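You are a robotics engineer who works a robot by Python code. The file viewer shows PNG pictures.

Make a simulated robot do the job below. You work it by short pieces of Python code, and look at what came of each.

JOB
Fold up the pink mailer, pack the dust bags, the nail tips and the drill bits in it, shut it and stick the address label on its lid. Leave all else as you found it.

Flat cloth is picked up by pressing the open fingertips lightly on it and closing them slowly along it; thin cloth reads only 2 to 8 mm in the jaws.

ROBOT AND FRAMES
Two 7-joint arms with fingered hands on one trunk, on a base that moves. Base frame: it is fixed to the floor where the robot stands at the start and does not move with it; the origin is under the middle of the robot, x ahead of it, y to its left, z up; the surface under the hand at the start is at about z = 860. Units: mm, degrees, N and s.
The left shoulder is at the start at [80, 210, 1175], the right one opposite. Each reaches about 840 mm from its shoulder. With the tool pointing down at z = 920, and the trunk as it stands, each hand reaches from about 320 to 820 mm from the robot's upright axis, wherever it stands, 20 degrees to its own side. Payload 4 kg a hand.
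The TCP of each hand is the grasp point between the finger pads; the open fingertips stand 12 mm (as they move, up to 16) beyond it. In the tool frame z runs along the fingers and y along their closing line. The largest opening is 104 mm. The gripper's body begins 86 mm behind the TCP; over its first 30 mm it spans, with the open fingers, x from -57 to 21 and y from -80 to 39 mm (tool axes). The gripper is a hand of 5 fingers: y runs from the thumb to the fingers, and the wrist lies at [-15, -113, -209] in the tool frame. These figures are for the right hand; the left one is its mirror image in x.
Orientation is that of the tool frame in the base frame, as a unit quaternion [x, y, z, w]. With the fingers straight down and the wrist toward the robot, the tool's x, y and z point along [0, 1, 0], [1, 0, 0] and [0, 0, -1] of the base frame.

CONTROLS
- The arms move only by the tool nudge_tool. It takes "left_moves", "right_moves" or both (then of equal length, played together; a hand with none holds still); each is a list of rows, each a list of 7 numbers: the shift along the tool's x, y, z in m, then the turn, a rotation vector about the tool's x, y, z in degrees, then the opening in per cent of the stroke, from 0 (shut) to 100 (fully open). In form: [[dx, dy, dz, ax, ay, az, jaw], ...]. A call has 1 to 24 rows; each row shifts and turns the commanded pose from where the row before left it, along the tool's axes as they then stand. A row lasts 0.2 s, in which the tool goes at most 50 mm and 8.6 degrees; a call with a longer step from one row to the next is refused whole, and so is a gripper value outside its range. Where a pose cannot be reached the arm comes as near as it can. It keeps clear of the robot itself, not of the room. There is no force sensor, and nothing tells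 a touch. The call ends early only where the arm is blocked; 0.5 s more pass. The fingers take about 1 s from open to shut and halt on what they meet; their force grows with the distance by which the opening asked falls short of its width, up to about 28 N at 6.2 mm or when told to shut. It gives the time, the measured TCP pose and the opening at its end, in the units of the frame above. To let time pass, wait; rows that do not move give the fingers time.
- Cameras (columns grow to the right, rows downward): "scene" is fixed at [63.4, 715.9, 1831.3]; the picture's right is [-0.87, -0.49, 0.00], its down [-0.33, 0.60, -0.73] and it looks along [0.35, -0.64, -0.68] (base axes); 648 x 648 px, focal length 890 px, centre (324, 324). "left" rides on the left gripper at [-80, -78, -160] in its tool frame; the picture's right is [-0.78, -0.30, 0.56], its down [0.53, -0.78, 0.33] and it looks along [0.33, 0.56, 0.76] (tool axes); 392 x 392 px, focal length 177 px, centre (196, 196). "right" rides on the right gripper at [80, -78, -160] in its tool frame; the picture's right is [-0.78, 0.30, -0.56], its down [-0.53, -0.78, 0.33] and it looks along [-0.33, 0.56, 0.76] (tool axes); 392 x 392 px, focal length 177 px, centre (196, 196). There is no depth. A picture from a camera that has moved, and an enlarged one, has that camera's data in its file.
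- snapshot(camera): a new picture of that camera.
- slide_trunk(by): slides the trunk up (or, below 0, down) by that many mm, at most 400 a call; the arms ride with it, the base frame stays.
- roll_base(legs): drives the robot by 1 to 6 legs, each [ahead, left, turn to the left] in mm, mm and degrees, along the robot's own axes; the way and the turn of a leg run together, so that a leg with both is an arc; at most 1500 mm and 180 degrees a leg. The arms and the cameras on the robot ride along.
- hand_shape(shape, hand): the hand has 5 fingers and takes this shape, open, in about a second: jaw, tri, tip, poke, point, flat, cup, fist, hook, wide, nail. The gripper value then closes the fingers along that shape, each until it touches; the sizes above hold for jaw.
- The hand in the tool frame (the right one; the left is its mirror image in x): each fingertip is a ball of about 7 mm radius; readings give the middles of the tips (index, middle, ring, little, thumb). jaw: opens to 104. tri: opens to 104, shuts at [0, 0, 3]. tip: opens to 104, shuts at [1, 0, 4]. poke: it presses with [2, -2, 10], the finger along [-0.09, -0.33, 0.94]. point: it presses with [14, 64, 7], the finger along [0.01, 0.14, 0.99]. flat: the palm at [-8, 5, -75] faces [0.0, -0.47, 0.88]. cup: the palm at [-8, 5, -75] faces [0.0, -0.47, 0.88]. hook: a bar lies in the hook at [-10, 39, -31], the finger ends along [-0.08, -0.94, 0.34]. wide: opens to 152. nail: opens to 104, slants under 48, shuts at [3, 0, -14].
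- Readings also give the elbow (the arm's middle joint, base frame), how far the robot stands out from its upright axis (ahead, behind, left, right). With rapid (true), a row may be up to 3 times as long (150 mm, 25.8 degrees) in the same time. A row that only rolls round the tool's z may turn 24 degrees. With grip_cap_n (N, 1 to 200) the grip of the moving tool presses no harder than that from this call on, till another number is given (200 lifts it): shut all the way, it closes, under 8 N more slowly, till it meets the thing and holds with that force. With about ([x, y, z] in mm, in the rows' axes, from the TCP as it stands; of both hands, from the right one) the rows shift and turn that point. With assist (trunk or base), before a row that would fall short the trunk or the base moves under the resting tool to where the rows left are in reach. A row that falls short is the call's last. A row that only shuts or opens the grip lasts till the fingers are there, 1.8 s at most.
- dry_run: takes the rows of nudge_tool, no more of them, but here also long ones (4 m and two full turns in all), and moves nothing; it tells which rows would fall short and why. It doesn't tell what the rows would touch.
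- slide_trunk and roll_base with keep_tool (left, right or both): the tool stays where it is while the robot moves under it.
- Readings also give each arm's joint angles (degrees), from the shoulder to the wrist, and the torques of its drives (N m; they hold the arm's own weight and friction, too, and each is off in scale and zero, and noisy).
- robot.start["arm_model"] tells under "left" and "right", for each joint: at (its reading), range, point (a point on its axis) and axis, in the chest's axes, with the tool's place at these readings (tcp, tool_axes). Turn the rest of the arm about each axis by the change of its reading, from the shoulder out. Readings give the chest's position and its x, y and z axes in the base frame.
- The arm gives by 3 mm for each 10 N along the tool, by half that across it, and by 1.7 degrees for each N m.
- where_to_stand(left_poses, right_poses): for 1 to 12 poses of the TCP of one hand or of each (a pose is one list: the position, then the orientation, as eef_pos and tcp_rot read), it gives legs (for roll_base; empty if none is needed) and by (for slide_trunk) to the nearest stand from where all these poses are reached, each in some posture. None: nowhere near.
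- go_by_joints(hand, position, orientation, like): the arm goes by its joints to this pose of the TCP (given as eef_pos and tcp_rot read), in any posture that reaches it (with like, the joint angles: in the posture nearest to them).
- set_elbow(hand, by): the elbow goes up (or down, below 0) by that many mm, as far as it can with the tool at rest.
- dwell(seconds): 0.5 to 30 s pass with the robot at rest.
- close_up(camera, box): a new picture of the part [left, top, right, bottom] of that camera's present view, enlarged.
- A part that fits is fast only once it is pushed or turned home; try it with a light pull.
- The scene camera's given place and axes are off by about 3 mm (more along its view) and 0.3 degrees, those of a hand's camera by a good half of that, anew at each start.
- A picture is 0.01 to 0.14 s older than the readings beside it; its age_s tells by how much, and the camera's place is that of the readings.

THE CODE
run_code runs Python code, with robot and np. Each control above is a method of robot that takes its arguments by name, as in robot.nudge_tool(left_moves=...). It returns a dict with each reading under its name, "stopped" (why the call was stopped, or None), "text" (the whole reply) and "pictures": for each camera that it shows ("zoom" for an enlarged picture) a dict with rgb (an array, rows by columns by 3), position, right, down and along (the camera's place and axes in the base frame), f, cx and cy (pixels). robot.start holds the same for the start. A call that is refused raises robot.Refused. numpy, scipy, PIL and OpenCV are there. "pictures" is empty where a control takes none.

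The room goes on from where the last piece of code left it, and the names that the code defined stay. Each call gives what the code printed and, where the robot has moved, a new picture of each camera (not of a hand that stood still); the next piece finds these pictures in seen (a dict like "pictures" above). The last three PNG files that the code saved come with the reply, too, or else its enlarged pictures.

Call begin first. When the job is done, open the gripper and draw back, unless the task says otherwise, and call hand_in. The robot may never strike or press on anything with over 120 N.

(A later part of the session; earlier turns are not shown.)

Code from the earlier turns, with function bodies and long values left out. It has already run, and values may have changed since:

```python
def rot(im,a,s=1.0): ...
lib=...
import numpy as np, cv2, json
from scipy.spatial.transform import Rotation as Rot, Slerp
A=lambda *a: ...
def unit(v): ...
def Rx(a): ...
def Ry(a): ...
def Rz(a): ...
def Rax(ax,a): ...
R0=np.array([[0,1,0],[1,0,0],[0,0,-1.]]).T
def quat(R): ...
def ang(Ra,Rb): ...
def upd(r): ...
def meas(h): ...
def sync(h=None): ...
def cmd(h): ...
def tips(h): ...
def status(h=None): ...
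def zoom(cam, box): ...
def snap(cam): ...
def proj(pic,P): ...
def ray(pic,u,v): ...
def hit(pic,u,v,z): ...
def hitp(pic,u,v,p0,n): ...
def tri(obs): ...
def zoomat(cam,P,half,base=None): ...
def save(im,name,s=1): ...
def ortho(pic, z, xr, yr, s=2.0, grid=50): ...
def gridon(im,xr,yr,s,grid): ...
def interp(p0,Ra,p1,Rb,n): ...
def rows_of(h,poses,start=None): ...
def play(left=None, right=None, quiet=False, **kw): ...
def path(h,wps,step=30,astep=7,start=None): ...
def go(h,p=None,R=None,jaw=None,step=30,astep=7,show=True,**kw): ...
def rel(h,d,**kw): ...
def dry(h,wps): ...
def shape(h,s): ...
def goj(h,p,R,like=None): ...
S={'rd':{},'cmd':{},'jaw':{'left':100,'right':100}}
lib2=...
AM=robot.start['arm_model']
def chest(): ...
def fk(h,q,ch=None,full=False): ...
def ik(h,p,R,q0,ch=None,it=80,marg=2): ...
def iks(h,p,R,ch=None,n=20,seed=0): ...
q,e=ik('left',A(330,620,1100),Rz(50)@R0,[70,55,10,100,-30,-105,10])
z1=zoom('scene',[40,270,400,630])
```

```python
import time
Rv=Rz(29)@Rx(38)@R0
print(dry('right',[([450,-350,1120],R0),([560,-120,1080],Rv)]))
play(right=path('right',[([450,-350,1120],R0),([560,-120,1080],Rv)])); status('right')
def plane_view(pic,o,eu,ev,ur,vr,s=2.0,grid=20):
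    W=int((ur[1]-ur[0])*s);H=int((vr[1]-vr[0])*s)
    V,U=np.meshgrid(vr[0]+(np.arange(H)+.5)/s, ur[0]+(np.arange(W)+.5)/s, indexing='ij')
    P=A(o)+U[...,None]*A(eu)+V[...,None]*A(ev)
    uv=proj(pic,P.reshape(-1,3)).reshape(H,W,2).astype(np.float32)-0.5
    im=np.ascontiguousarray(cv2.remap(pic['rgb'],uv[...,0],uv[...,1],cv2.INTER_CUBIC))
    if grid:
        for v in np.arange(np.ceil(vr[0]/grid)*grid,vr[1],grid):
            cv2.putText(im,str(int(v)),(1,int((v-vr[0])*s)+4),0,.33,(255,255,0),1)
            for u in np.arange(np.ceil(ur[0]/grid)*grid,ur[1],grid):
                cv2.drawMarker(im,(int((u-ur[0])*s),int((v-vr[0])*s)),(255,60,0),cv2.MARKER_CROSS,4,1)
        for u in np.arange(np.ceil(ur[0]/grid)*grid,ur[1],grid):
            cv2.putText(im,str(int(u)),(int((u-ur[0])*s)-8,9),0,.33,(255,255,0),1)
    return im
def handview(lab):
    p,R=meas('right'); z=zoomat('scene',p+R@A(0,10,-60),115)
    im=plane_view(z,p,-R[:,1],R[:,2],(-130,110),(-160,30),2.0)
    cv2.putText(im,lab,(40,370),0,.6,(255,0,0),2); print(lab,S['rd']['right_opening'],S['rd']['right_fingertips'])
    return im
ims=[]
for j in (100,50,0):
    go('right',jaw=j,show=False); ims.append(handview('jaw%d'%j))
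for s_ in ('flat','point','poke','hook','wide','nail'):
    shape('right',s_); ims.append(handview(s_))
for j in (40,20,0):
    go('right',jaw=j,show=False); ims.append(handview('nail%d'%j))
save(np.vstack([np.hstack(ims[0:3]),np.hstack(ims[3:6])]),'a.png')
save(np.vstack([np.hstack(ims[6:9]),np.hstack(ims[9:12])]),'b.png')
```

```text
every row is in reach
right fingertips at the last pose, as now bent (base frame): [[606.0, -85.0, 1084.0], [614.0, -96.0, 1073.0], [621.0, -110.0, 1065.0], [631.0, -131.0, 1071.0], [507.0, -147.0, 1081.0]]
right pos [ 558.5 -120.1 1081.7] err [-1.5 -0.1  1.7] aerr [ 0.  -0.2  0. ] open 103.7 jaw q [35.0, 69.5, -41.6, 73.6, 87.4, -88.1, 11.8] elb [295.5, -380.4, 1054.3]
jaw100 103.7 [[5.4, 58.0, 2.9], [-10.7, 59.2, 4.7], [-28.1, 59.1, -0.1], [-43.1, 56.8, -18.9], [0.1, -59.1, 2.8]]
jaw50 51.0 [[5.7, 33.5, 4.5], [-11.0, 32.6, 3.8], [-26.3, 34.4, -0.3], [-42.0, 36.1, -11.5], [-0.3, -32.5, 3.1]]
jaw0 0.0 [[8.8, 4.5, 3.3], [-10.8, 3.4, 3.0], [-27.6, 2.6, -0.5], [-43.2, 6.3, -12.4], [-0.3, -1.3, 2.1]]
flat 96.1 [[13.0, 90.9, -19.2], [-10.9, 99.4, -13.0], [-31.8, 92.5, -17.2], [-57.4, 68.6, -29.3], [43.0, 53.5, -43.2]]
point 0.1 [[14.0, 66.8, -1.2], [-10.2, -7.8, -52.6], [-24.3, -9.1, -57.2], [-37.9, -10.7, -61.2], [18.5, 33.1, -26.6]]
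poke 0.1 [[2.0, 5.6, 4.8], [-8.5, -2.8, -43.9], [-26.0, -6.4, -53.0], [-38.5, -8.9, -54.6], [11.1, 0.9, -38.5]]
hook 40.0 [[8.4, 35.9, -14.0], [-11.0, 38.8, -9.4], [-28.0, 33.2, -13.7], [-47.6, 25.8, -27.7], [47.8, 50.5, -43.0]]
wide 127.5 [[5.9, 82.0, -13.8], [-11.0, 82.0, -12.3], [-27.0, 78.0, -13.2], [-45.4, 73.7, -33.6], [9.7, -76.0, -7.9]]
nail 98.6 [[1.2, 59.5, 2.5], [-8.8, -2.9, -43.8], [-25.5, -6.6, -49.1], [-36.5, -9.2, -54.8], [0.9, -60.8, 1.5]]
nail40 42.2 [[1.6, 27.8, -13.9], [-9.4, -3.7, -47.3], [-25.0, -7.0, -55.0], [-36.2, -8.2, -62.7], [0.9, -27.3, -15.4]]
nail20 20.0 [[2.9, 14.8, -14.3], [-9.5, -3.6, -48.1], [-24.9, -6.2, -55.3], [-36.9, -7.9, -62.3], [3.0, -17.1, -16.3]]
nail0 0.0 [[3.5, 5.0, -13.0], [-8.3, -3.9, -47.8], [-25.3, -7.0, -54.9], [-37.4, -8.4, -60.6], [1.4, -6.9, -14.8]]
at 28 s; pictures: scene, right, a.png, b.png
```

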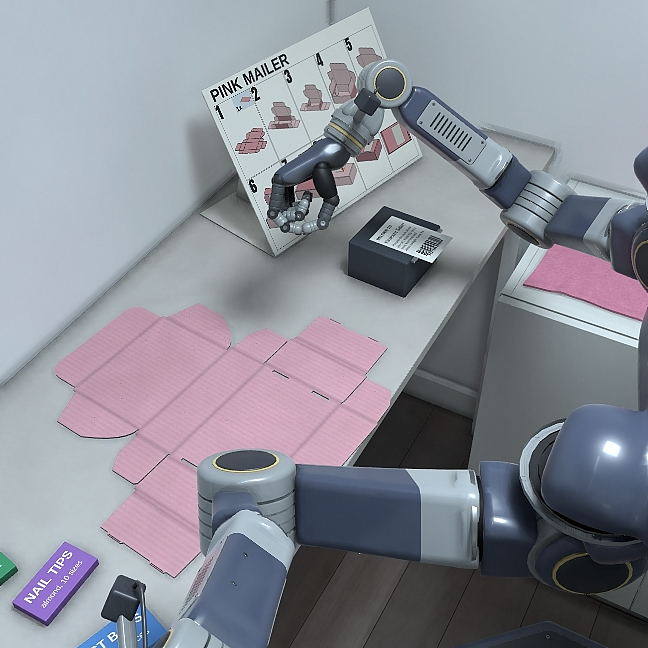

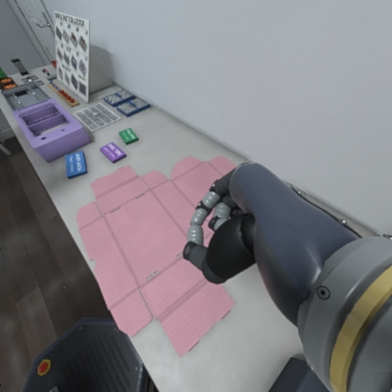

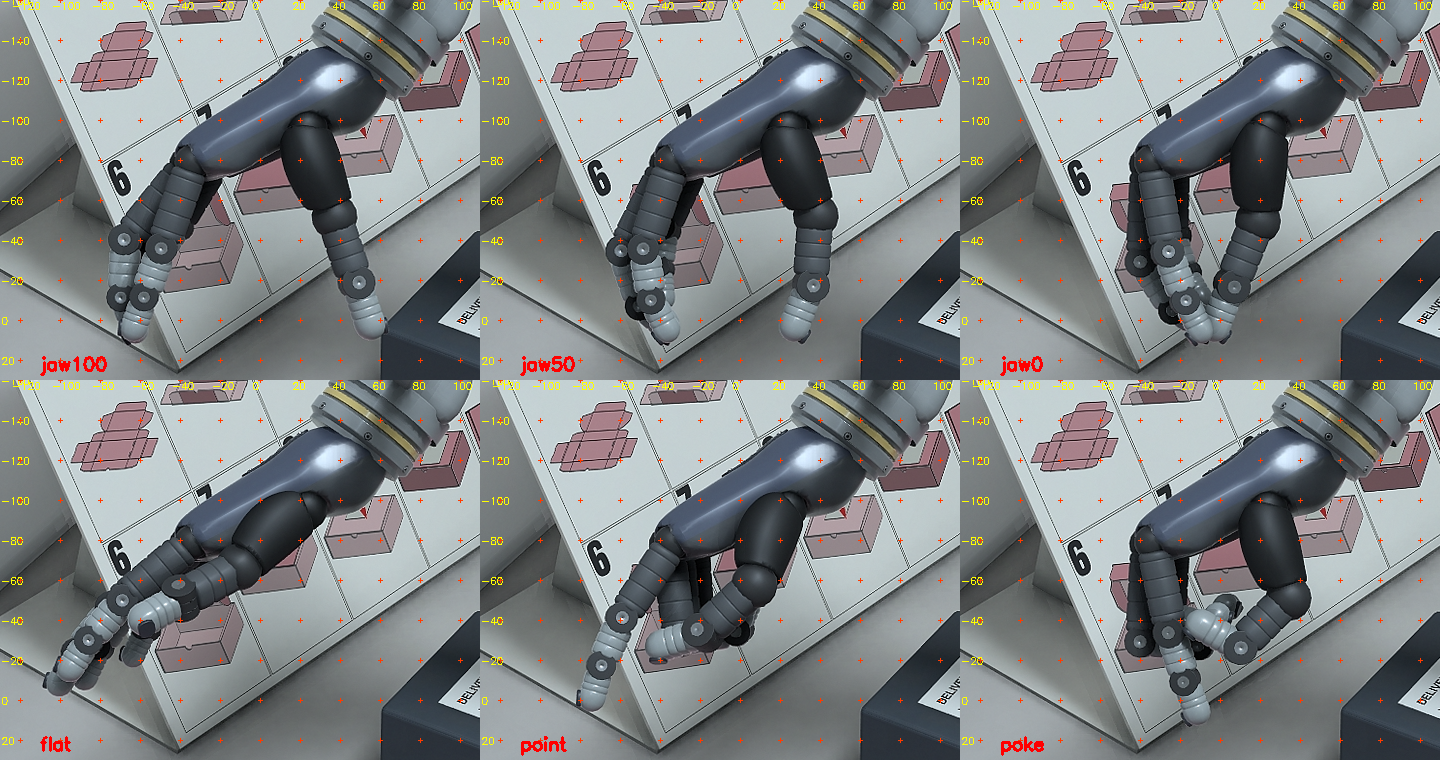

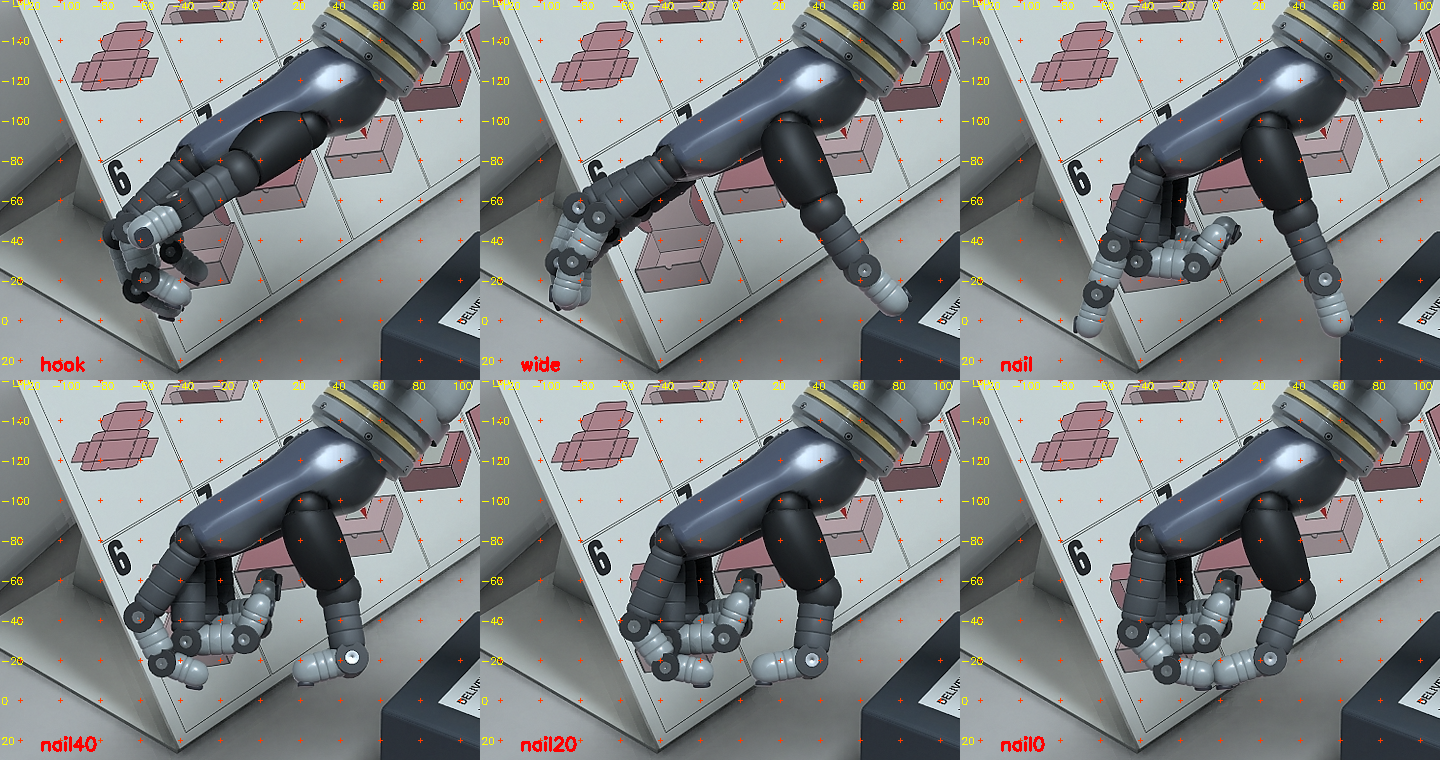

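```python
lib+='''
'''
shape('right','jaw')
play(right=path('right',[([560,-20,1000],Rz(25)@R0,100)]))
status('right')
pr=snap('right'); sc=snap('scene')
print(dry('left',[([100,650,1100],Rz(150)@R0)]))
go('left',[100,650,1100],Rz(150)@R0)
zr=zoomat('right',[540,46,861],100,pr)
save(zr,'a.png',2)
save(ortho(zr,861,(380,700),(-100,330),2.0),'b.png')
```

```text
right pos [ 560.4  -18.3 1002.7] err [0.4 1.7 2.7] aerr [ 0.  -0.2 -0.1] open 101.8 jaw q [20.1, 73.7, -63.4, 88.4, 50.5, -83.5, 31.7] elb [340.7, -324.5, 1080.4]
every row is in reach
left fingertips at the last pose, as now bent (base frame): [[53.0, 684.0, 1097.0], [43.0, 670.0, 1096.0], [34.0, 656.0, 1100.0], [29.0, 641.0, 1119.0], [151.0, 620.0, 1098.0]]
left pos [  98.8  651.2 1099.6] err [-1.2  1.2 -0.4] aerr [ 0.2 -0.   0. ] open 103.8 jaw q [41.3, 80.1, 47.6, 87.0, -92.5, -97.6, 23.7] elb [309.9, 391.0, 1109.2]
at 34 s; pictures: scene, right, left, a.png, b.png
```

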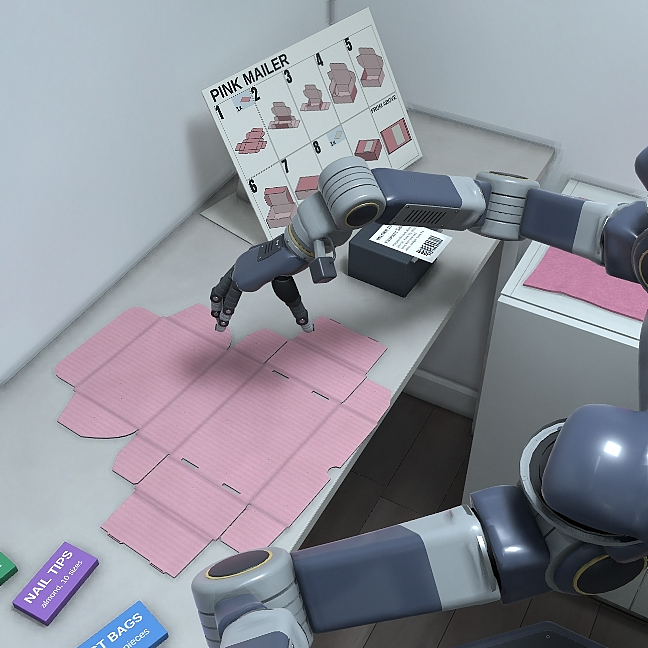

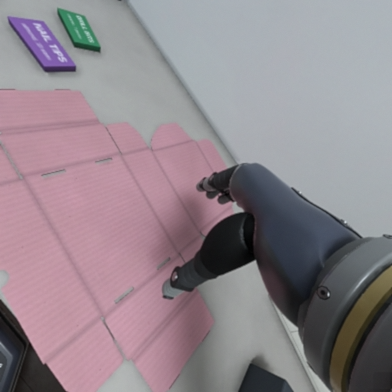

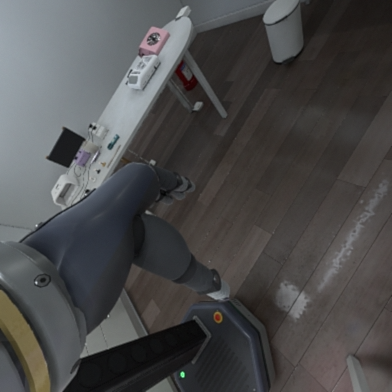

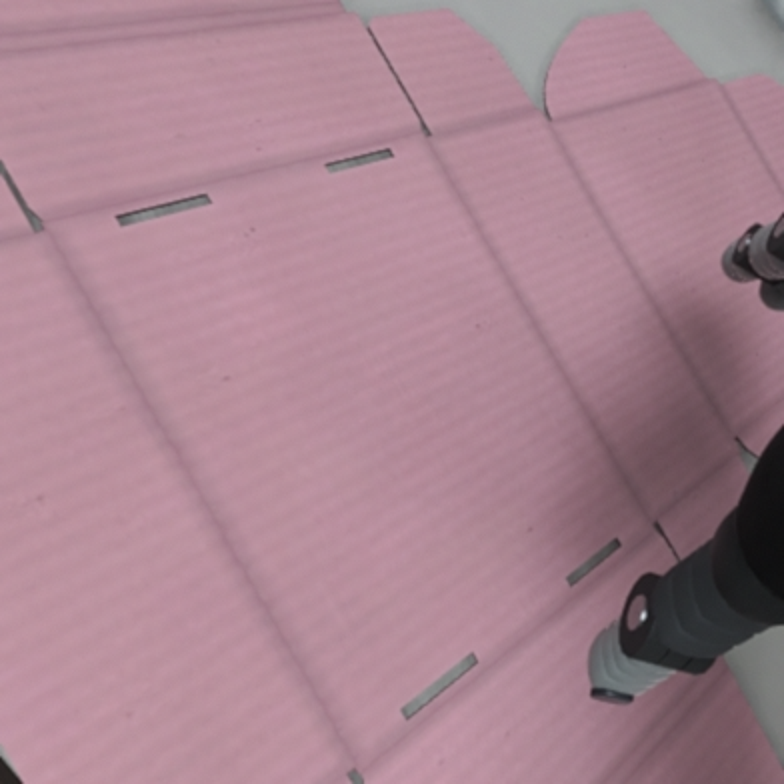

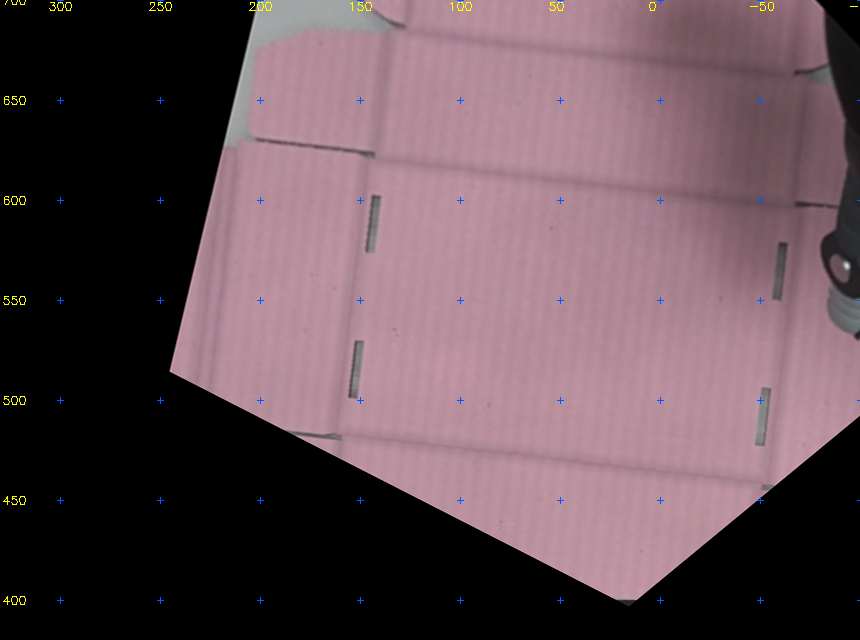

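```python
z1=zoom('scene',[40,270,400,630])
Rb=Rz(-6.1); ob=A(542.7,46.5,861.5)
im=plane_view(z1,ob,-Rb[:,1],-Rb[:,0],(-260,260),(-340,150),2.4,grid=20)
save(im,'a.png')
play(left=path('left',[([380,560,1100],Rz(30)@R0),([450,380,1060],Rz(-10)@R0)]),right=path('right',[([560,-100,1030],Rz(25)@R0)]))
status()
r=upd(robot.roll_base(legs=[[-110,40,0]])); print(r['text']); sync()
```

```text
left pos [ 450.4  379.1 1059.9] err [ 0.4 -0.9 -0.1] aerr [-0.1  0.3 -0.2] open 103.8 jaw q [-14.5, 102.4, 79.0, 102.7, -67.5, -102.7, -93.7] elb [359.3, 115.7, 1236.6]
right pos [ 558.8 -102.5 1031.7] err [-1.2 -2.5  1.7] aerr [0.2 0.  0. ] open 101.8 jaw q [31.9, 75.0, -59.2, 92.0, 58.1, -86.1, 22.8] elb [312.6, -374.4, 1086.5]
clock: 42.4
left_eef_pos: [342.1, 422.8, 1058.5]
left_tcp_rot: [0.765, 0.644, -0.001, 0.0]
left_opening: 103.8
left_shape: jaw
left_fingertips: [[-6.1, 57.5, 3.2], [10.9, 59.1, 3.5], [28.6, 59.4, -0.1], [42.6, 57.2, -18.8], [0.3, -58.9, 1.6]]
left_joint angles: [-14.5, 102.4, 79.0, 102.8, -67.3, -102.5, -93.7]
left_joint torques: [0.47, 9.99, -3.89, -1.88, 0.8, 0.0, 0.19]
left_elbow: [253.5, 162.2, 1234.5]
right_eef_pos: [453.4, -59.5, 1032.7]
right_tcp_rot: [0.537, 0.844, 0.0, 0.0]
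right_opening: 101.8
right_shape: jaw
right_fingertips: [[6.6, 57.9, 3.5], [-10.7, 59.5, 4.1], [-28.6, 58.7, 0.4], [-42.5, 56.6, -18.5], [0.6, -59.2, 2.2]]
right_joint angles: [31.9, 75.0, -59.2, 91.9, 58.1, -86.0, 22.7]
right_joint torques: [-1.15, 11.45, 5.05, 2.58, -0.43, 0.86, -0.11]
right_elbow: [206.5, -336.4, 1087.6]
trunk travel left (down, up): [-549.0, 291.0]
robot x, y, heading: [-103.7, 43.5, -0.1]
stands out: [640.0, 270.0, 457.0, 453.0]
chest position: [-102.5, 41.7, 1174.2]
chest axes: [[1.0, 0.0024, -0.003], [-0.0024, 1.0, 0.0], [0.003, 0.0, 1.0]]
at 42 s; pictures: scene, right, left, a.png
```

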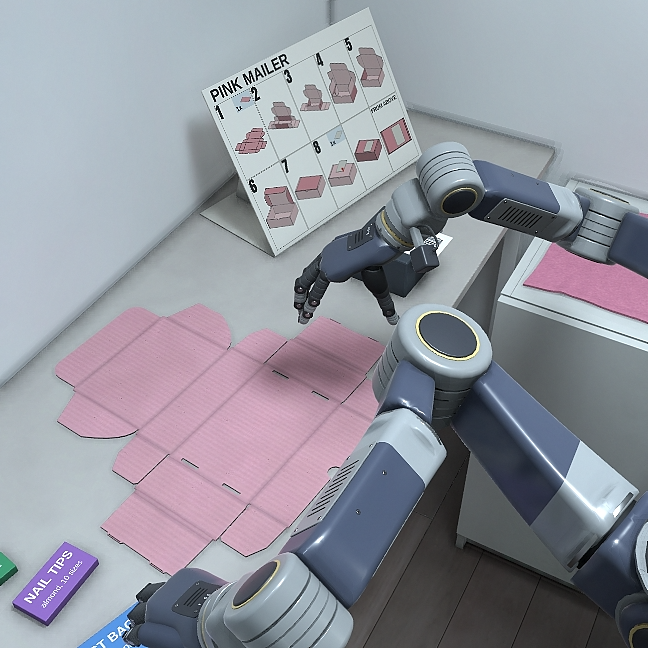

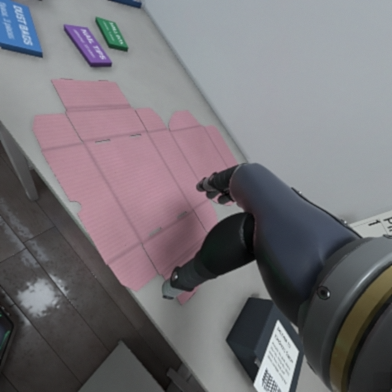

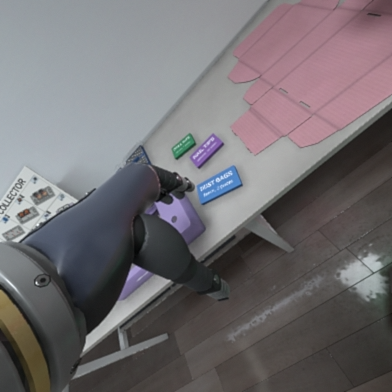

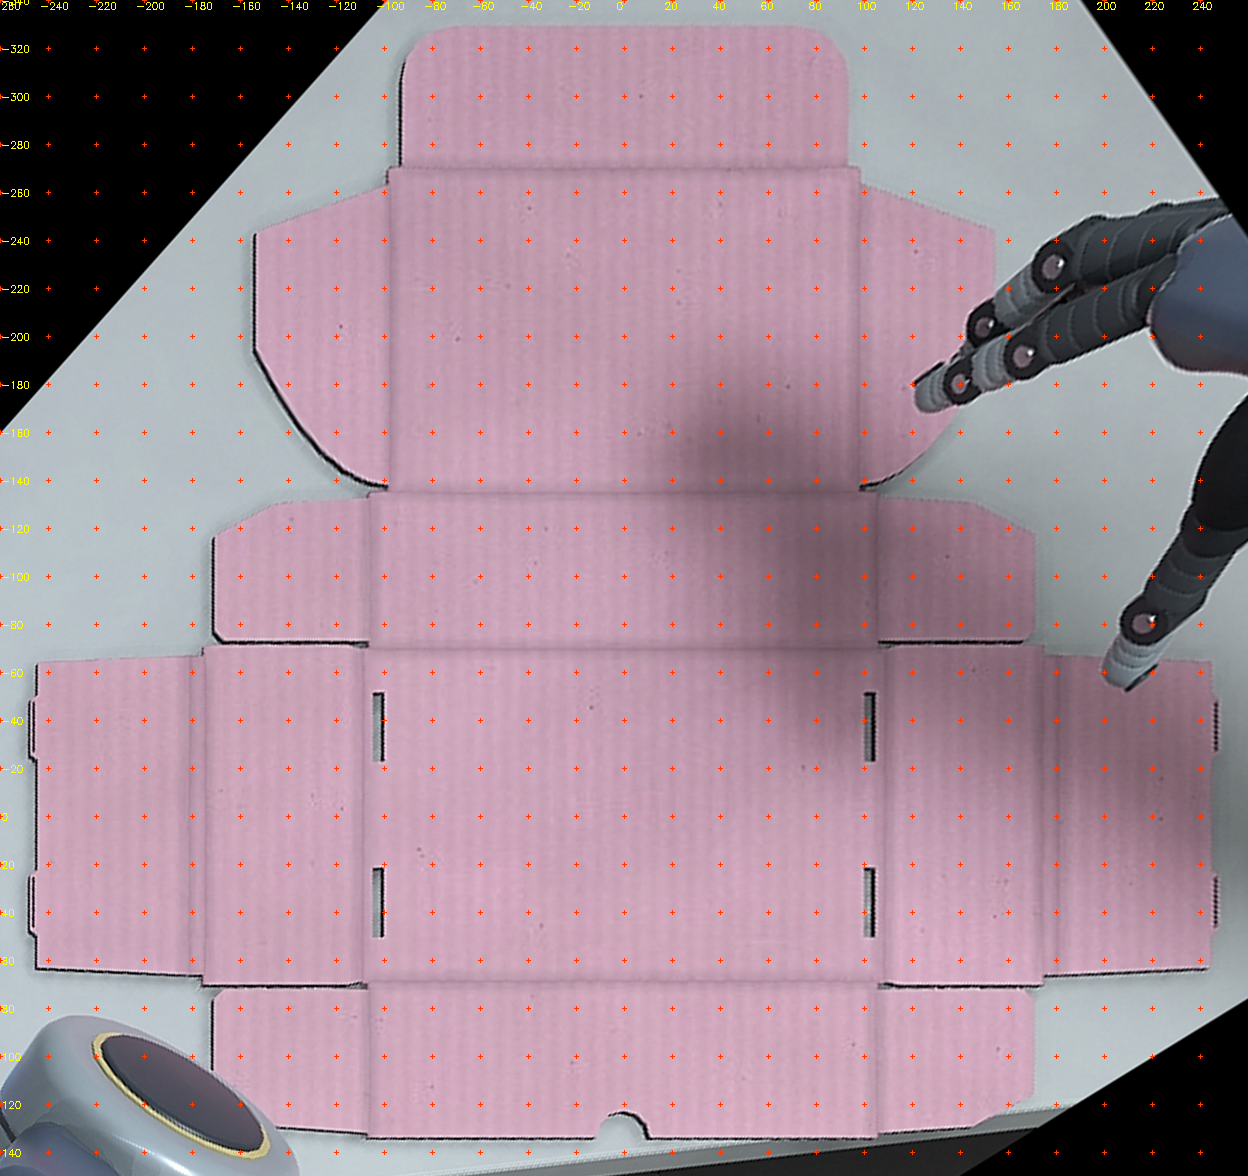

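```python
Rh=Rz(40)@R0
go('right',[545,46,950],Rh,100)
go('right',[545,46,882],Rh,100)
for z in (878,876,874,872,870):
    go('right',[545,46,z],Rh,show=False)
    print(z,S['rd']['right_eef_pos'],tips('right')[:,2].round(1),S['rd']['right_joint torques'],S['rd']['right_opening'])
```

```text
right pos [544.4  46.7 948.9] err [-0.6  0.7 -1.1] aerr [ 0.1 -0.2  0.2] open 101.8 jaw q [10.2, 73.9, -62.0, 57.4, 60.8, -66.1, -0.5] elb [253.8, -234.4, 1083.1]
right pos [547.7  48.3 881.3] err [ 2.7  2.3 -0.7] aerr [-0.  -0.1  0.1] open 101.8 jaw q [9.5, 67.0, -63.1, 54.2, 57.5, -59.0, -3.3] elb [238.6, -231.7, 1048.6]
878 [547.4, 47.6, 880.4] [876.9 876.4 880.1 899.  878.1] [-0.92, 14.07, 4.16, 4.63, -0.05, 0.97, -0.08] 101.8
876 [546.9, 48.3, 876.3] [873.  872.4 876.2 895.1 873.9] [-0.4, 14.04, 4.09, 5.33, -0.12, 0.94, -0.02] 101.8
874 [545.1, 47.7, 874.2] [870.9 870.3 874.1 893.  871.8] [-0.64, 13.02, 3.86, 4.75, -0.03, 0.72, -0.11] 101.8
872 [545.4, 47.6, 873.8] [870.7 870.2 874.  892.9 871.1] [-0.35, 13.1, 3.59, 4.45, -0.05, 0.59, -0.05] 101.8
870 [545.7, 48.7, 874.4] [871.5 871.  874.7 893.7 871.6] [-0.26, 11.11, 2.94, 3.46, -0.23, 0.22, -0.13] 101.7
at 48 s; pictures: scene, right
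```

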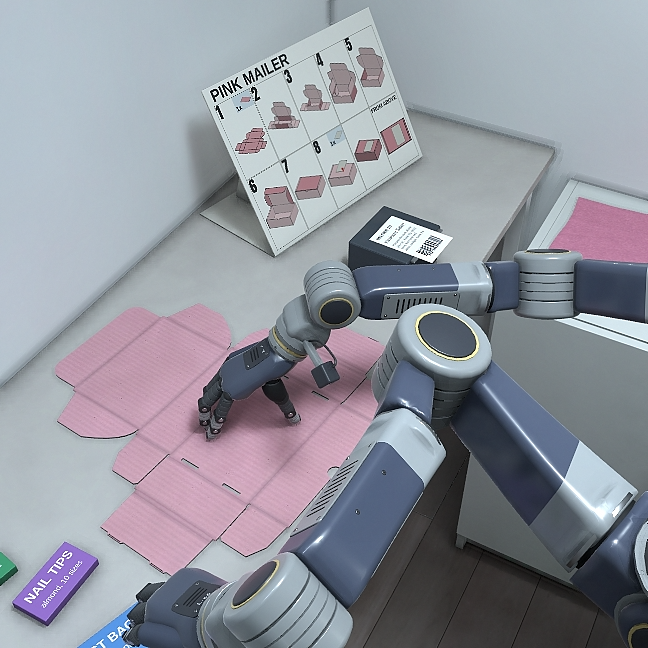

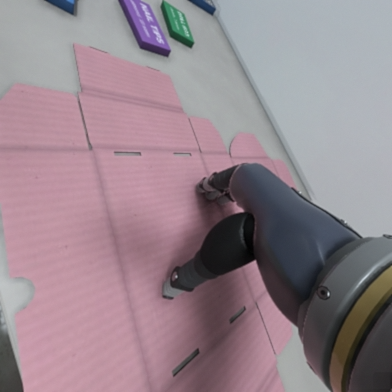

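```python
go('right',[443,44,870.5],Rz(46.1)@R0,step=10)
print(S['rd']['right_joint torques'])
lib3=r'''
BX={'o':A(440,44,862.),'yaw':0.,'R':None}
ANG=dict(front=0,back=0,lid=0,tuck=0,fl=0,fr=0,bl=0,br=0,dl=0,dr=0,sl=0,sr=0,pl=0,pr=0,il=0,ir=0)
def boxR(B=None):
    B=B or BX
    return Rz(B['yaw']) if B.get('R') is None else B['R']
def bw(P,B=None):
    B=B or BX
    return (boxR(B)@np.atleast_2d(A(P)).T).T.squeeze()+B['o']
def wb(P,B=None):
    B=B or BX
    return (boxR(B).T@(np.atleast_2d(A(P))-B['o']).T).T.squeeze()
def panels(an=None,B=None):
    an=an or ANG; out={}; T={}
    def hinge(par,p,ax,a):
        R,t=T[par]; Ri=Rax(ax,a); p=A(p); return R@Ri, R@(p-Ri@p)+t
    def add(n,Tn,pts):
        T[n]=Tn; P=np.c_[A(pts),np.zeros(len(pts))]; out[n]=bw((Tn[0]@P.T).T+Tn[1],B)
    add('floor',(np.eye(3),np.zeros(3)),[(-70,-108.5),(-70,108.5),(70,108.5),(70,-108.5)])
    add('front',hinge('floor',(-70,0,0),(0,1,0),an['front']),[(-70,-105.5),(-134,-105.5),(-134,-10),(-124,0),(-134,10),(-134,105.5),(-70,105.5)])
    add('back',hinge('floor',(70,0,0),(0,-1,0),an['back']),[(70,-105.5),(135,-105.5),(135,105.5),(70,105.5)])
    add('lid',hinge('back',(135,0,0),(0,-1,0),an['lid']),[(135,-98),(270,-98),(270,98),(135,98)])
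    add('tuck',hinge('lid',(270,0,0),(0,-1,0),an['tuck']),[(270,-93),(309,-93),(323,-87),(329,-73),(329,73),(323,87),(309,93),(270,93)])
    for s,k in((1,'l'),(-1,'r')):
        m=lambda L:[(x,s*y) for x,y in L]
        add('slotA'+k,T['floor'],m([(22,100),(51,100),(51,104.5),(22,104.5)])); add('slotB'+k,T['floor'],m([(-22,100),(-51,100),(-51,104.5),(-22,104.5)]))
        add('f'+k,hinge('front',(0,s*105.5,0),(s,0,0),an['f'+k]),m([(-72.5,105.5),(-72.5,166),(-77,171),(-117,171),(-130,145),(-132,105.5)]))
        add('b'+k,hinge('back',(0,s*105.5,0),(s,0,0),an['b'+k]),m([(73,105.5),(73,166),(77,171),(117,171),(131,145),(133,105.5)]))
        add('d'+k,hinge('lid',(0,s*98,0),(s,0,0),an['d'+k]),m([(138,98),(141,110),(150,124),(170,141),(194,154),(244,154),(264,98)]))
        add('s'+k,hinge('floor',(0,s*108.5,0),(s,0,0),an['s'+k]),m([(-70,108.5),(-70,174.5),(70.5,174.5),(70.5,108.5)]))
        add('p'+k,hinge('s'+k,(0,s*174.5,0),(s,0,0),an['p'+k]),m([(-66.5,174.5),(-66.5,181),(66.5,181),(66.5,174.5)]))
        add('i'+k,hinge('p'+k,(0,s*181,0),(s,0,0),an['i'+k]),m([(-66.5,181),(-63.5,244),(-49,244),(-47,247),(-26,247),(-24,244),(24,244),(26,247),(47,247),(49,244),(63.5,244),(66.5,181)]))
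    return out
def overlay(pic,s=1.5,an=None,B=None,only=None,col=(0,255,0),pts=None):
    im=cv2.resize(pic['rgb'],None,fx=s,fy=s,interpolation=cv2.INTER_CUBIC)
    for n,P in panels(an,B).items():
        if only is not None and n not in only: continue
        if ((P-pic['position'])@pic['along']).min()<10: continue
        uv=(proj(pic,P)*s-.5)*16
        cv2.polylines(im,[uv.astype(np.int32)],True,col,1,cv2.LINE_AA,4)
    if pts is not None:
        for u in np.atleast_2d(proj(pic,pts))*s: cv2.circle(im,(int(u[0]),int(u[1])),3,(255,255,0),1)
    return im
'''
open('lib3.py','w').write(lib3); exec(lib3)
upd(robot.set_elbow(hand='left',by=-200)); status('left')
pr=snap('right')
save(overlay(pr,2.2),'a.png')
z1=zoom('scene',[100,300,440,640]); save(overlay(z1,1.4),'b.png')
```

```text
right pos [444.2  45.1 873.6] err [1.2 1.1 3.1] aerr [ 0.7 -0.9 -0.1] open 103.5 jaw q [23.0, 57.3, -70.4, 82.8, 51.1, -64.1, 4.6] elb [197.2, -280.7, 1007.3]
[-1.3, 8.07, 1.92, 3.78, 0.38, -0.58, -0.16]
left pos [ 342.3  423.4 1059.7] err [0.2 0.6 1.2] aerr [0. 0. 0.] open 103.8 jaw q [-10.2, 88.2, 67.5, 102.8, -52.9, -115.4, -85.9] elb [265.4, 182.7, 1157.6]
at 52 s; pictures: scene, right, a.png, b.png
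```

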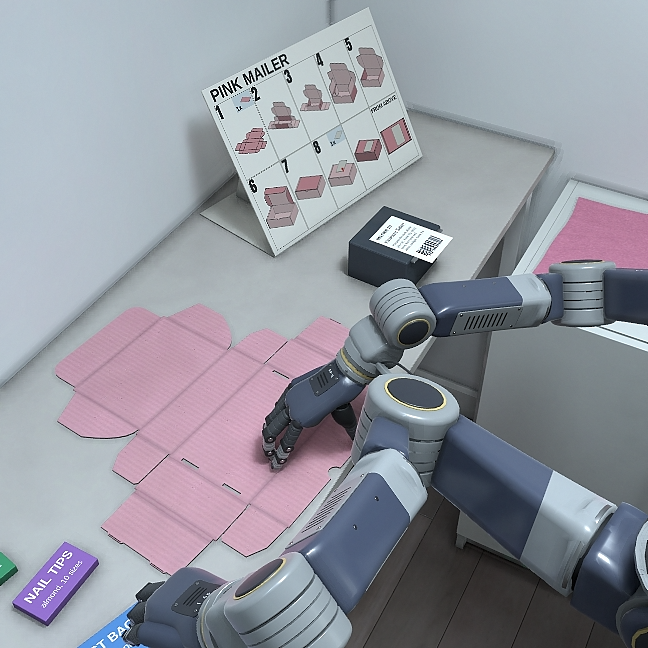

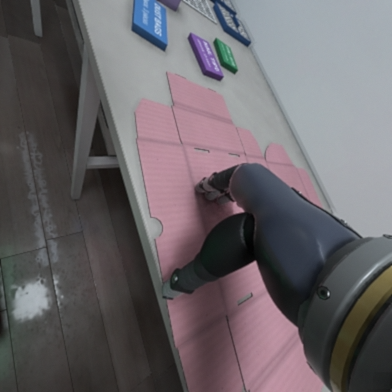

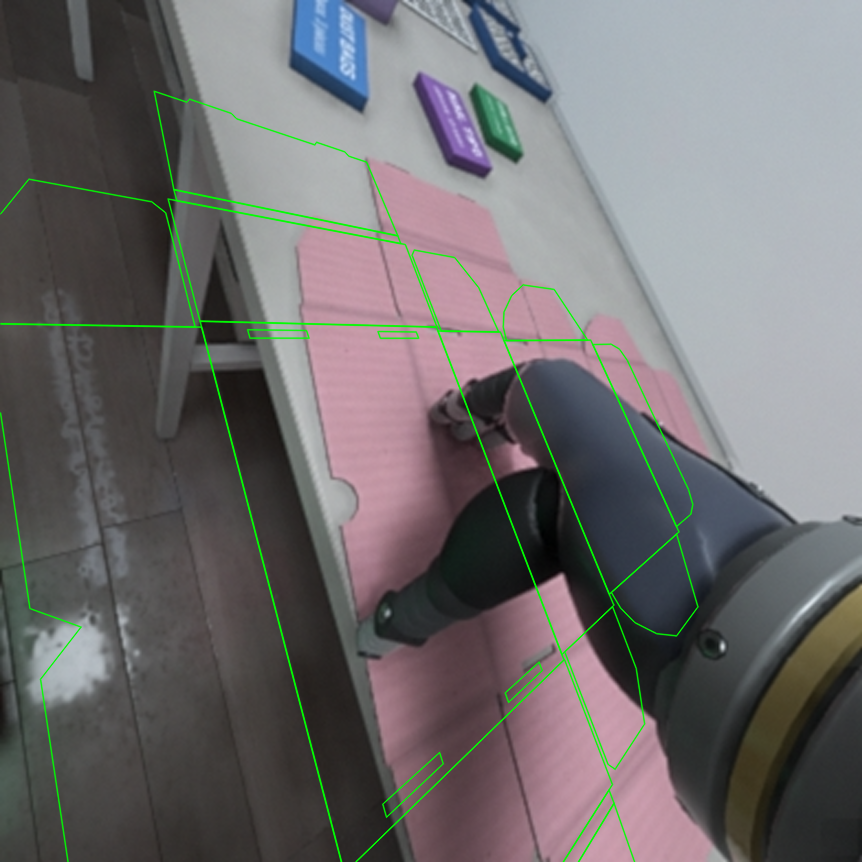

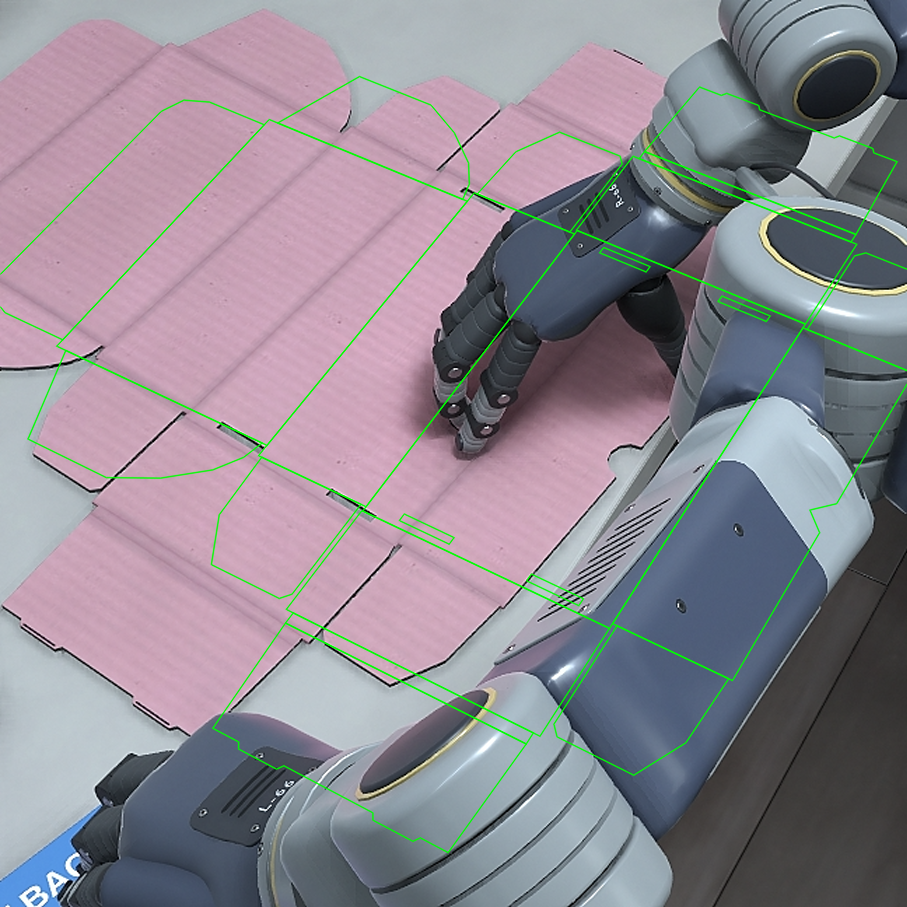

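```python
def at(P,R,loc): return A(P)-R@A(loc)
def mir(h,v): return A(v)*(A(-1,1,1) if h=='left' else 1)
def both(L,R_,step=30,astep=7,show=True,**kw):
    # synchronous straight segments for both hands
    l=[];r=[];sl=cmd('left');sr=cmd('right');jl=S['jaw']['left'];jr=S['jaw']['right']
    for a,b in zip(L,R_):
        pa=sl[0] if a[0] is None else A(a[0]); Ra=sl[1] if len(a)<2 or a[1] is None else a[1]; ja=jl if len(a)<3 or a[2] is None else a[2]
        pb=sr[0] if b[0] is None else A(b[0]); Rb=sr[1] if len(b)<2 or b[1] is None else b[1]; jb=jr if len(b)<3 or b[2] is None else b[2]
        n=int(max(1,np.ceil(np.linalg.norm(pa-sl[0])/step-1e-6),np.ceil(np.linalg.norm(pb-sr[0])/step-1e-6),np.ceil(ang(sl[1],Ra)/astep-1e-6),np.ceil(ang(sr[1],Rb)/astep-1e-6)))
        l+=[(p,R,jl+(ja-jl)*(i+1)/n) for i,(p,R) in enumerate(interp(*sl,pa,Ra,n))]
        r+=[(p,R,jr+(jb-jr)*(i+1)/n) for i,(p,R) in enumerate(interp(*sr,pb,Rb,n))]
        sl=(pa,Ra);sr=(pb,Rb);jl=ja;jr=jb
    res=play(left=l,right=r,**kw)
    if show: status()
    return res
BX.update(o=A(541,46.5,862.5),yaw=-6.1)
rel('right',[0,0,60],show=False)
rel('right',[0,-120,20],show=False)
shape('right','flat'); shape('left','flat')
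FT=A(-11,99.4,-13)
Rr=Rz(25)@R0; Rl=Rz(-25)@R0
both([(at(bw([20,75,80]),Rl,mir('left',FT)),Rl)],[(at(bw([20,-75,80]),Rr,FT),Rr)])
both([(at(bw([20,75,14]),Rl,mir('left',FT)),Rl)],[(at(bw([20,-75,14]),Rr,FT),Rr)])
for z in (10,7,4,1):
    both([(at(bw([20,75,z]),Rl,mir('left',FT)),Rl)],[(at(bw([20,-75,z]),Rr,FT),Rr)],show=False)
    print(z,tips('left')[:,2].round(1),tips('right')[:,2].round(1),S['rd']['left_joint torques'][1],S['rd']['right_joint torques'][1])
status()
```

```text
left pos [477.7 148.8 931.2] err [ 3.6 -2.2  1.7] aerr [-0.1  0.2  0.3] open 0.0 flat q [-49.2, 79.1, 85.2, 87.1, -45.6, -77.0, -64.6] elb [151.6, 17.0, 1115.4]
right pos [459.1 -61.7 928.3] err [ 0.9  0.5 -1.2] aerr [0.3 0.1 0.3] open 0.0 flat q [34.8, 60.9, -66.7, 91.8, 47.3, -75.9, 19.2] elb [176.1, -330.2, 1020.8]
left pos [476.7 148.2 862.6] err [ 2.6 -2.8 -0.9] aerr [-0.2  0.1  0.3] open 0.0 flat q [-49.5, 72.9, 92.0, 84.4, -38.9, -69.9, -67.9] elb [143.7, 22.5, 1089.8]
right pos [460.5 -60.6 861.8] err [ 2.3  1.6 -1.7] aerr [0.3 0.1 0.3] open 0.0 flat q [36.7, 53.7, -72.4, 88.6, 41.6, -67.5, 17.3] elb [155.1, -326.1, 992.3]
10 [878.2 877.3 882.8 894.1 904.7] [879.8 877.3 882.8 891.8 905.8] 11.54 10.41
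7 [874.5 873.6 879.1 890.5 901.2] [876.7 874.2 879.7 888.7 902.7] 11.67 9.69
4 [872.9 872.  877.5 888.9 899.6] [872.6 870.1 875.6 884.4 898.6] 11.96 9.46
1 [871.1 870.2 875.7 887.1 897.8] [872.2 868.6 874.2 881.4 897.1] 11.62 9.18
left pos [475.8 149.6 851.5] err [ 1.7 -1.4  1. ] aerr [-0.1  0.2  0.3] open 0.0 flat q [-49.4, 71.5, 92.7, 83.8, -37.4, -69.0, -68.3] elb [142.9, 23.8, 1079.1]
right pos [458.8 -61.3 849.9] err [ 0.6  0.9 -0.6] aerr [0.4 0.  0.4] open 0.0 flat q [37.2, 52.2, -73.1, 87.8, 40.6, -65.9, 16.5] elb [150.1, -323.4, 983.9]
at 63 s; pictures: scene, right, left
```

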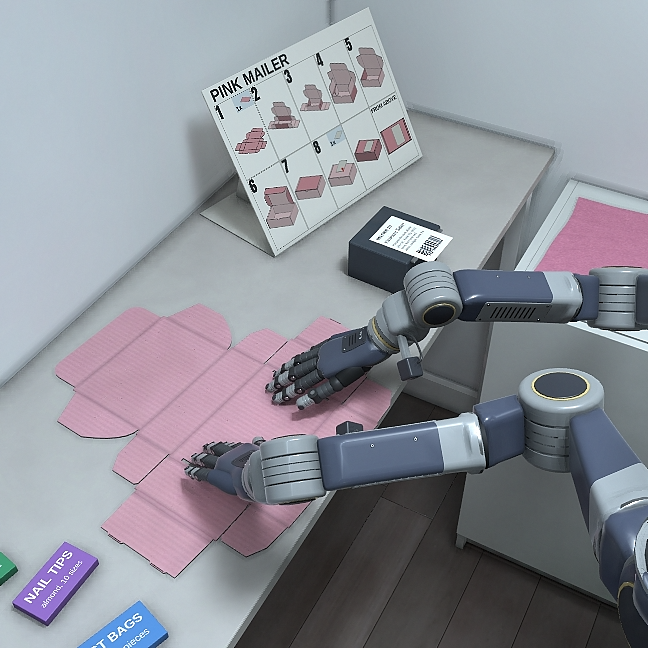

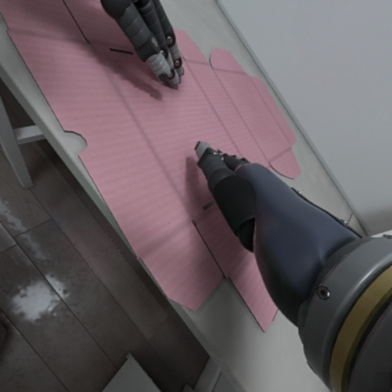

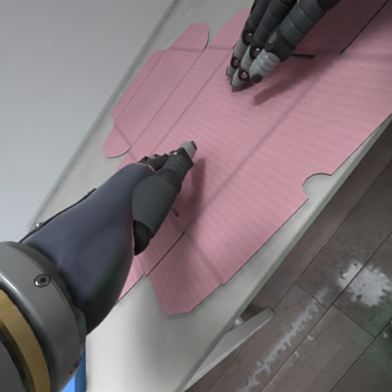

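```python
print(S['rd']['left_fingertips'],S['rd']['right_fingertips'])
for z in (-2,-5):
    both([(at(bw([20,75,z]),Rl,mir('left',FT)),Rl)],[(at(bw([20,-75,z]),Rr,FT),Rr)],show=False)
    print(z,tips('left')[:,2].round(1),tips('right')[:,2].round(1),S['rd']['left_joint torques'][1],S['rd']['right_joint torques'][1])
BX.update(o=A(500,45,862.5),yaw=0)
both([(at(bw([20,75,z]),Rl,mir('left',FT)),Rl)],[(at(bw([20,-75,z]),Rr,FT),Rr)],step=6)
z1=zoom('scene',[60,280,420,640]); save(overlay(z1,1.3),'b.png')
```

```text
[[-12.0, 92.7, -19.8], [8.9, 105.9, -19.0], [31.8, 98.1, -24.5], [54.4, 76.1, -35.9], [-40.6, 56.6, -46.3]] [[11.6, 93.4, -21.9], [-11.7, 106.8, -18.5], [-32.6, 97.3, -24.2], [-54.4, 72.3, -31.6], [40.2, 56.5, -46.8]]
-2 [869.5 869.5 874.1 885.4 896. ] [870.3 869.9 872.4 880.7 895.1] 11.2 8.62
-5 [869.6 869.7 873.2 884.4 894.8] [868.9 866.8 871.1 879.4 893.4] 10.23 8.16
left pos [424.5 152.  845.9] err [-0.8 -0.   1.4] aerr [-0.3 -0.4  0.1] open 0.0 flat q [-57.1, 69.0, 96.6, 95.9, -32.6, -72.2, -72.7] elb [110.8, 4.2, 1071.0]
right pos [426.6 -60.3 846.2] err [1.3 1.7 1.7] aerr [ 0.6 -0.9 -0.1] open 0.0 flat q [42.1, 47.4, -76.0, 95.7, 35.7, -67.7, 18.7] elb [125.6, -328.9, 969.3]
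at 67 s; pictures: scene, right, left, b.png
```

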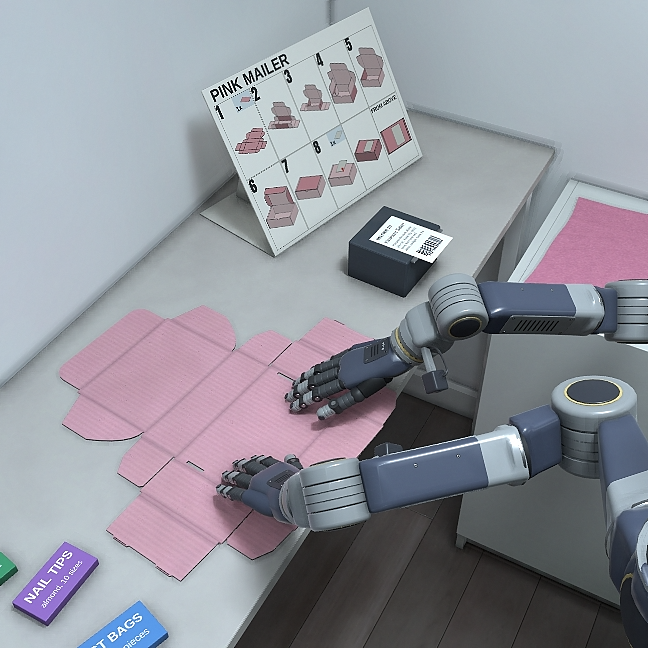

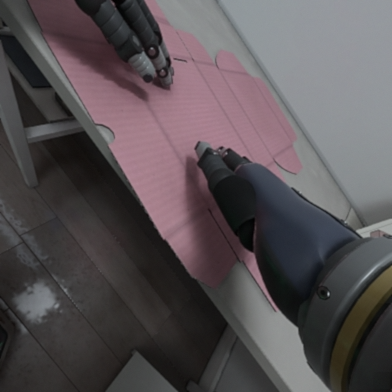

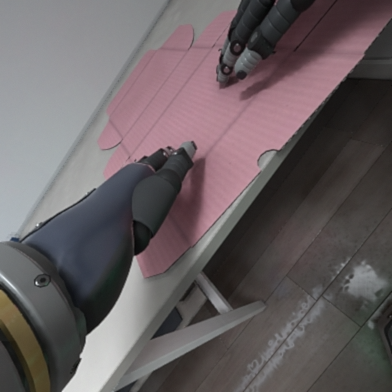

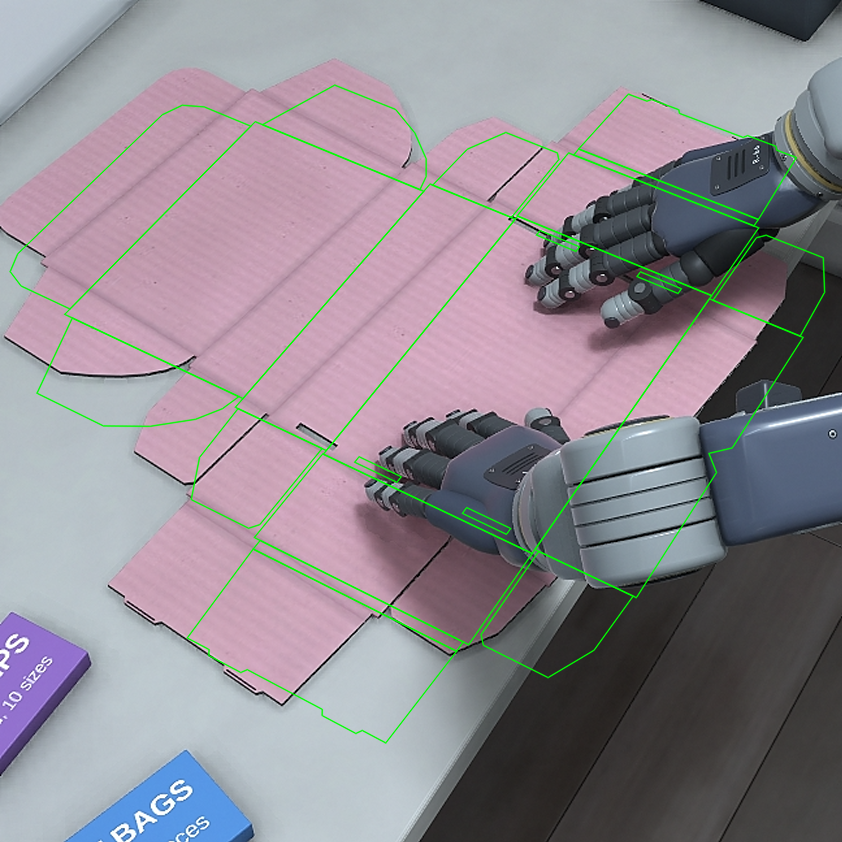

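```python
from scipy.optimize import least_squares
def pinkmask(rgb):
    f=cv2.GaussianBlur(rgb,(0,0),0.8).astype(float)
    return (f[...,0]-f[...,1])/(f.sum(-1)/3+15)
def fitflat(pic,names=None,B=None,an=None,rng=((-30,30),(-20,20),(-5,5)),z=None):
    # fit x,y,yaw by outline contrast (pink inside, not pink outside)
    B=dict(B or BX); m=np.clip((pinkmask(pic['rgb'])-0.03)/0.1,0,1)*(pic['rgb'][...,2].astype(int)<pic['rgb'][...,0].astype(int)+8); m=m.astype(np.float32)
    B0=dict(o=A(0,0,0),yaw=0); Ps=panels(an,B0)
    names=names or [n for n in Ps if not n.startswith('slot')]
    pin=[];pout=[]
    for n in names:
        P=Ps[n]; c=P.mean(0); nn=unit(np.cross(P[1]-P[0],P[-1]-P[0]))
        for a,b in zip(P,np.roll(P,-1,0)):
            L=np.linalg.norm(b-a); e=unit(np.cross(nn,b-a)); e*=np.sign(e@((a+b)/2-c))
            for t in (np.arange(int(L/4)+1)+.5)/(int(L/4)+1): pin.append(a+(b-a)*t); pout.append(e)
    pin=A(pin);pout=A(pout)
    def sc(v,d):
        Bv=dict(o=A(v[0],v[1],B['o'][2]),yaw=v[2]); f=lambda Q: cv2.remap(m,*(proj(pic,bw(Q,Bv)).astype(np.float32)-.5).T[:,None,:].copy(),cv2.INTER_LINEAR,borderMode=cv2.BORDER_REPLICATE)
        return float(np.mean(f(pin-d*pout)-f(pin+d*pout)))
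    from scipy.optimize import minimize
    v=A(B['o'][0],B['o'][1],B['yaw'])
    for d in (25,12,5,2.5,1.2):
        v=minimize(lambda v:-sc(v,d),v,method='Nelder-Mead',options=dict(initial_simplex=v+np.r_[[[0,0,0]],np.diag([d,d,d/4])],xatol=.05,fatol=1e-5)).x
    return v,sc(v,1.2)
print(fitflat(z1,B=dict(o=A(535,46,862),yaw=-6)))
def pads(x,z,yaw=0,y=45,**kw):
    B=dict(o=A(x,y,862.5),yaw=yaw)
    both([(at(bw([20,75,z],B),Rl,mir('left',FT)),Rl)],[(at(bw([20,-75,z],B),Rr,FT),Rr)],show=False,**kw)
    print(x,z,tips('left')[:,2].round(1),tips('right')[:,2].round(1),S['rd']['left_joint torques'][1],S['rd']['right_joint torques'][1])
pads(500,15); pads(560,15,-6); pads(560,-5,-6); pads(560,-13,-6,step=4); pads(530,-13,-3,step=4)
z1=zoom('scene',[60,280,420,640]); print(fitflat(z1,B=dict(o=A(525,46,862),yaw=-6)))
```

```text
(array([533.47,  46.73,  -6.01]), 0.21558082103729248)
500 15 [886.3 885.8 890.3 901.7 912.1] [889.2 884.3 888.2 896.9 911.2] 9.83 8.98
560 15 [886.4 885.9 890.4 901.8 912.2] [890.  885.1 889.  899.1 912. ] 11.79 10.18
560 -5 [870.  869.5 873.8 885.  895.6] [871.6 869.1 870.5 877.8 893.2] 11.48 9.2
560 -13 [869.8 868.3 869.3 880.1 890.2] [869.4 867.3 867.4 876.7 889.4] 9.2 7.16
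530 -13 [869.3 867.  872.8 881.2 890.8] [868.2 867.1 867.7 877.9 890.7] 7.18 5.4
(array([524.25,  46.1 ,  -5.07]), 0.2137506902217865)
at 74 s; pictures: scene, right, left, 112_zoom.png
```

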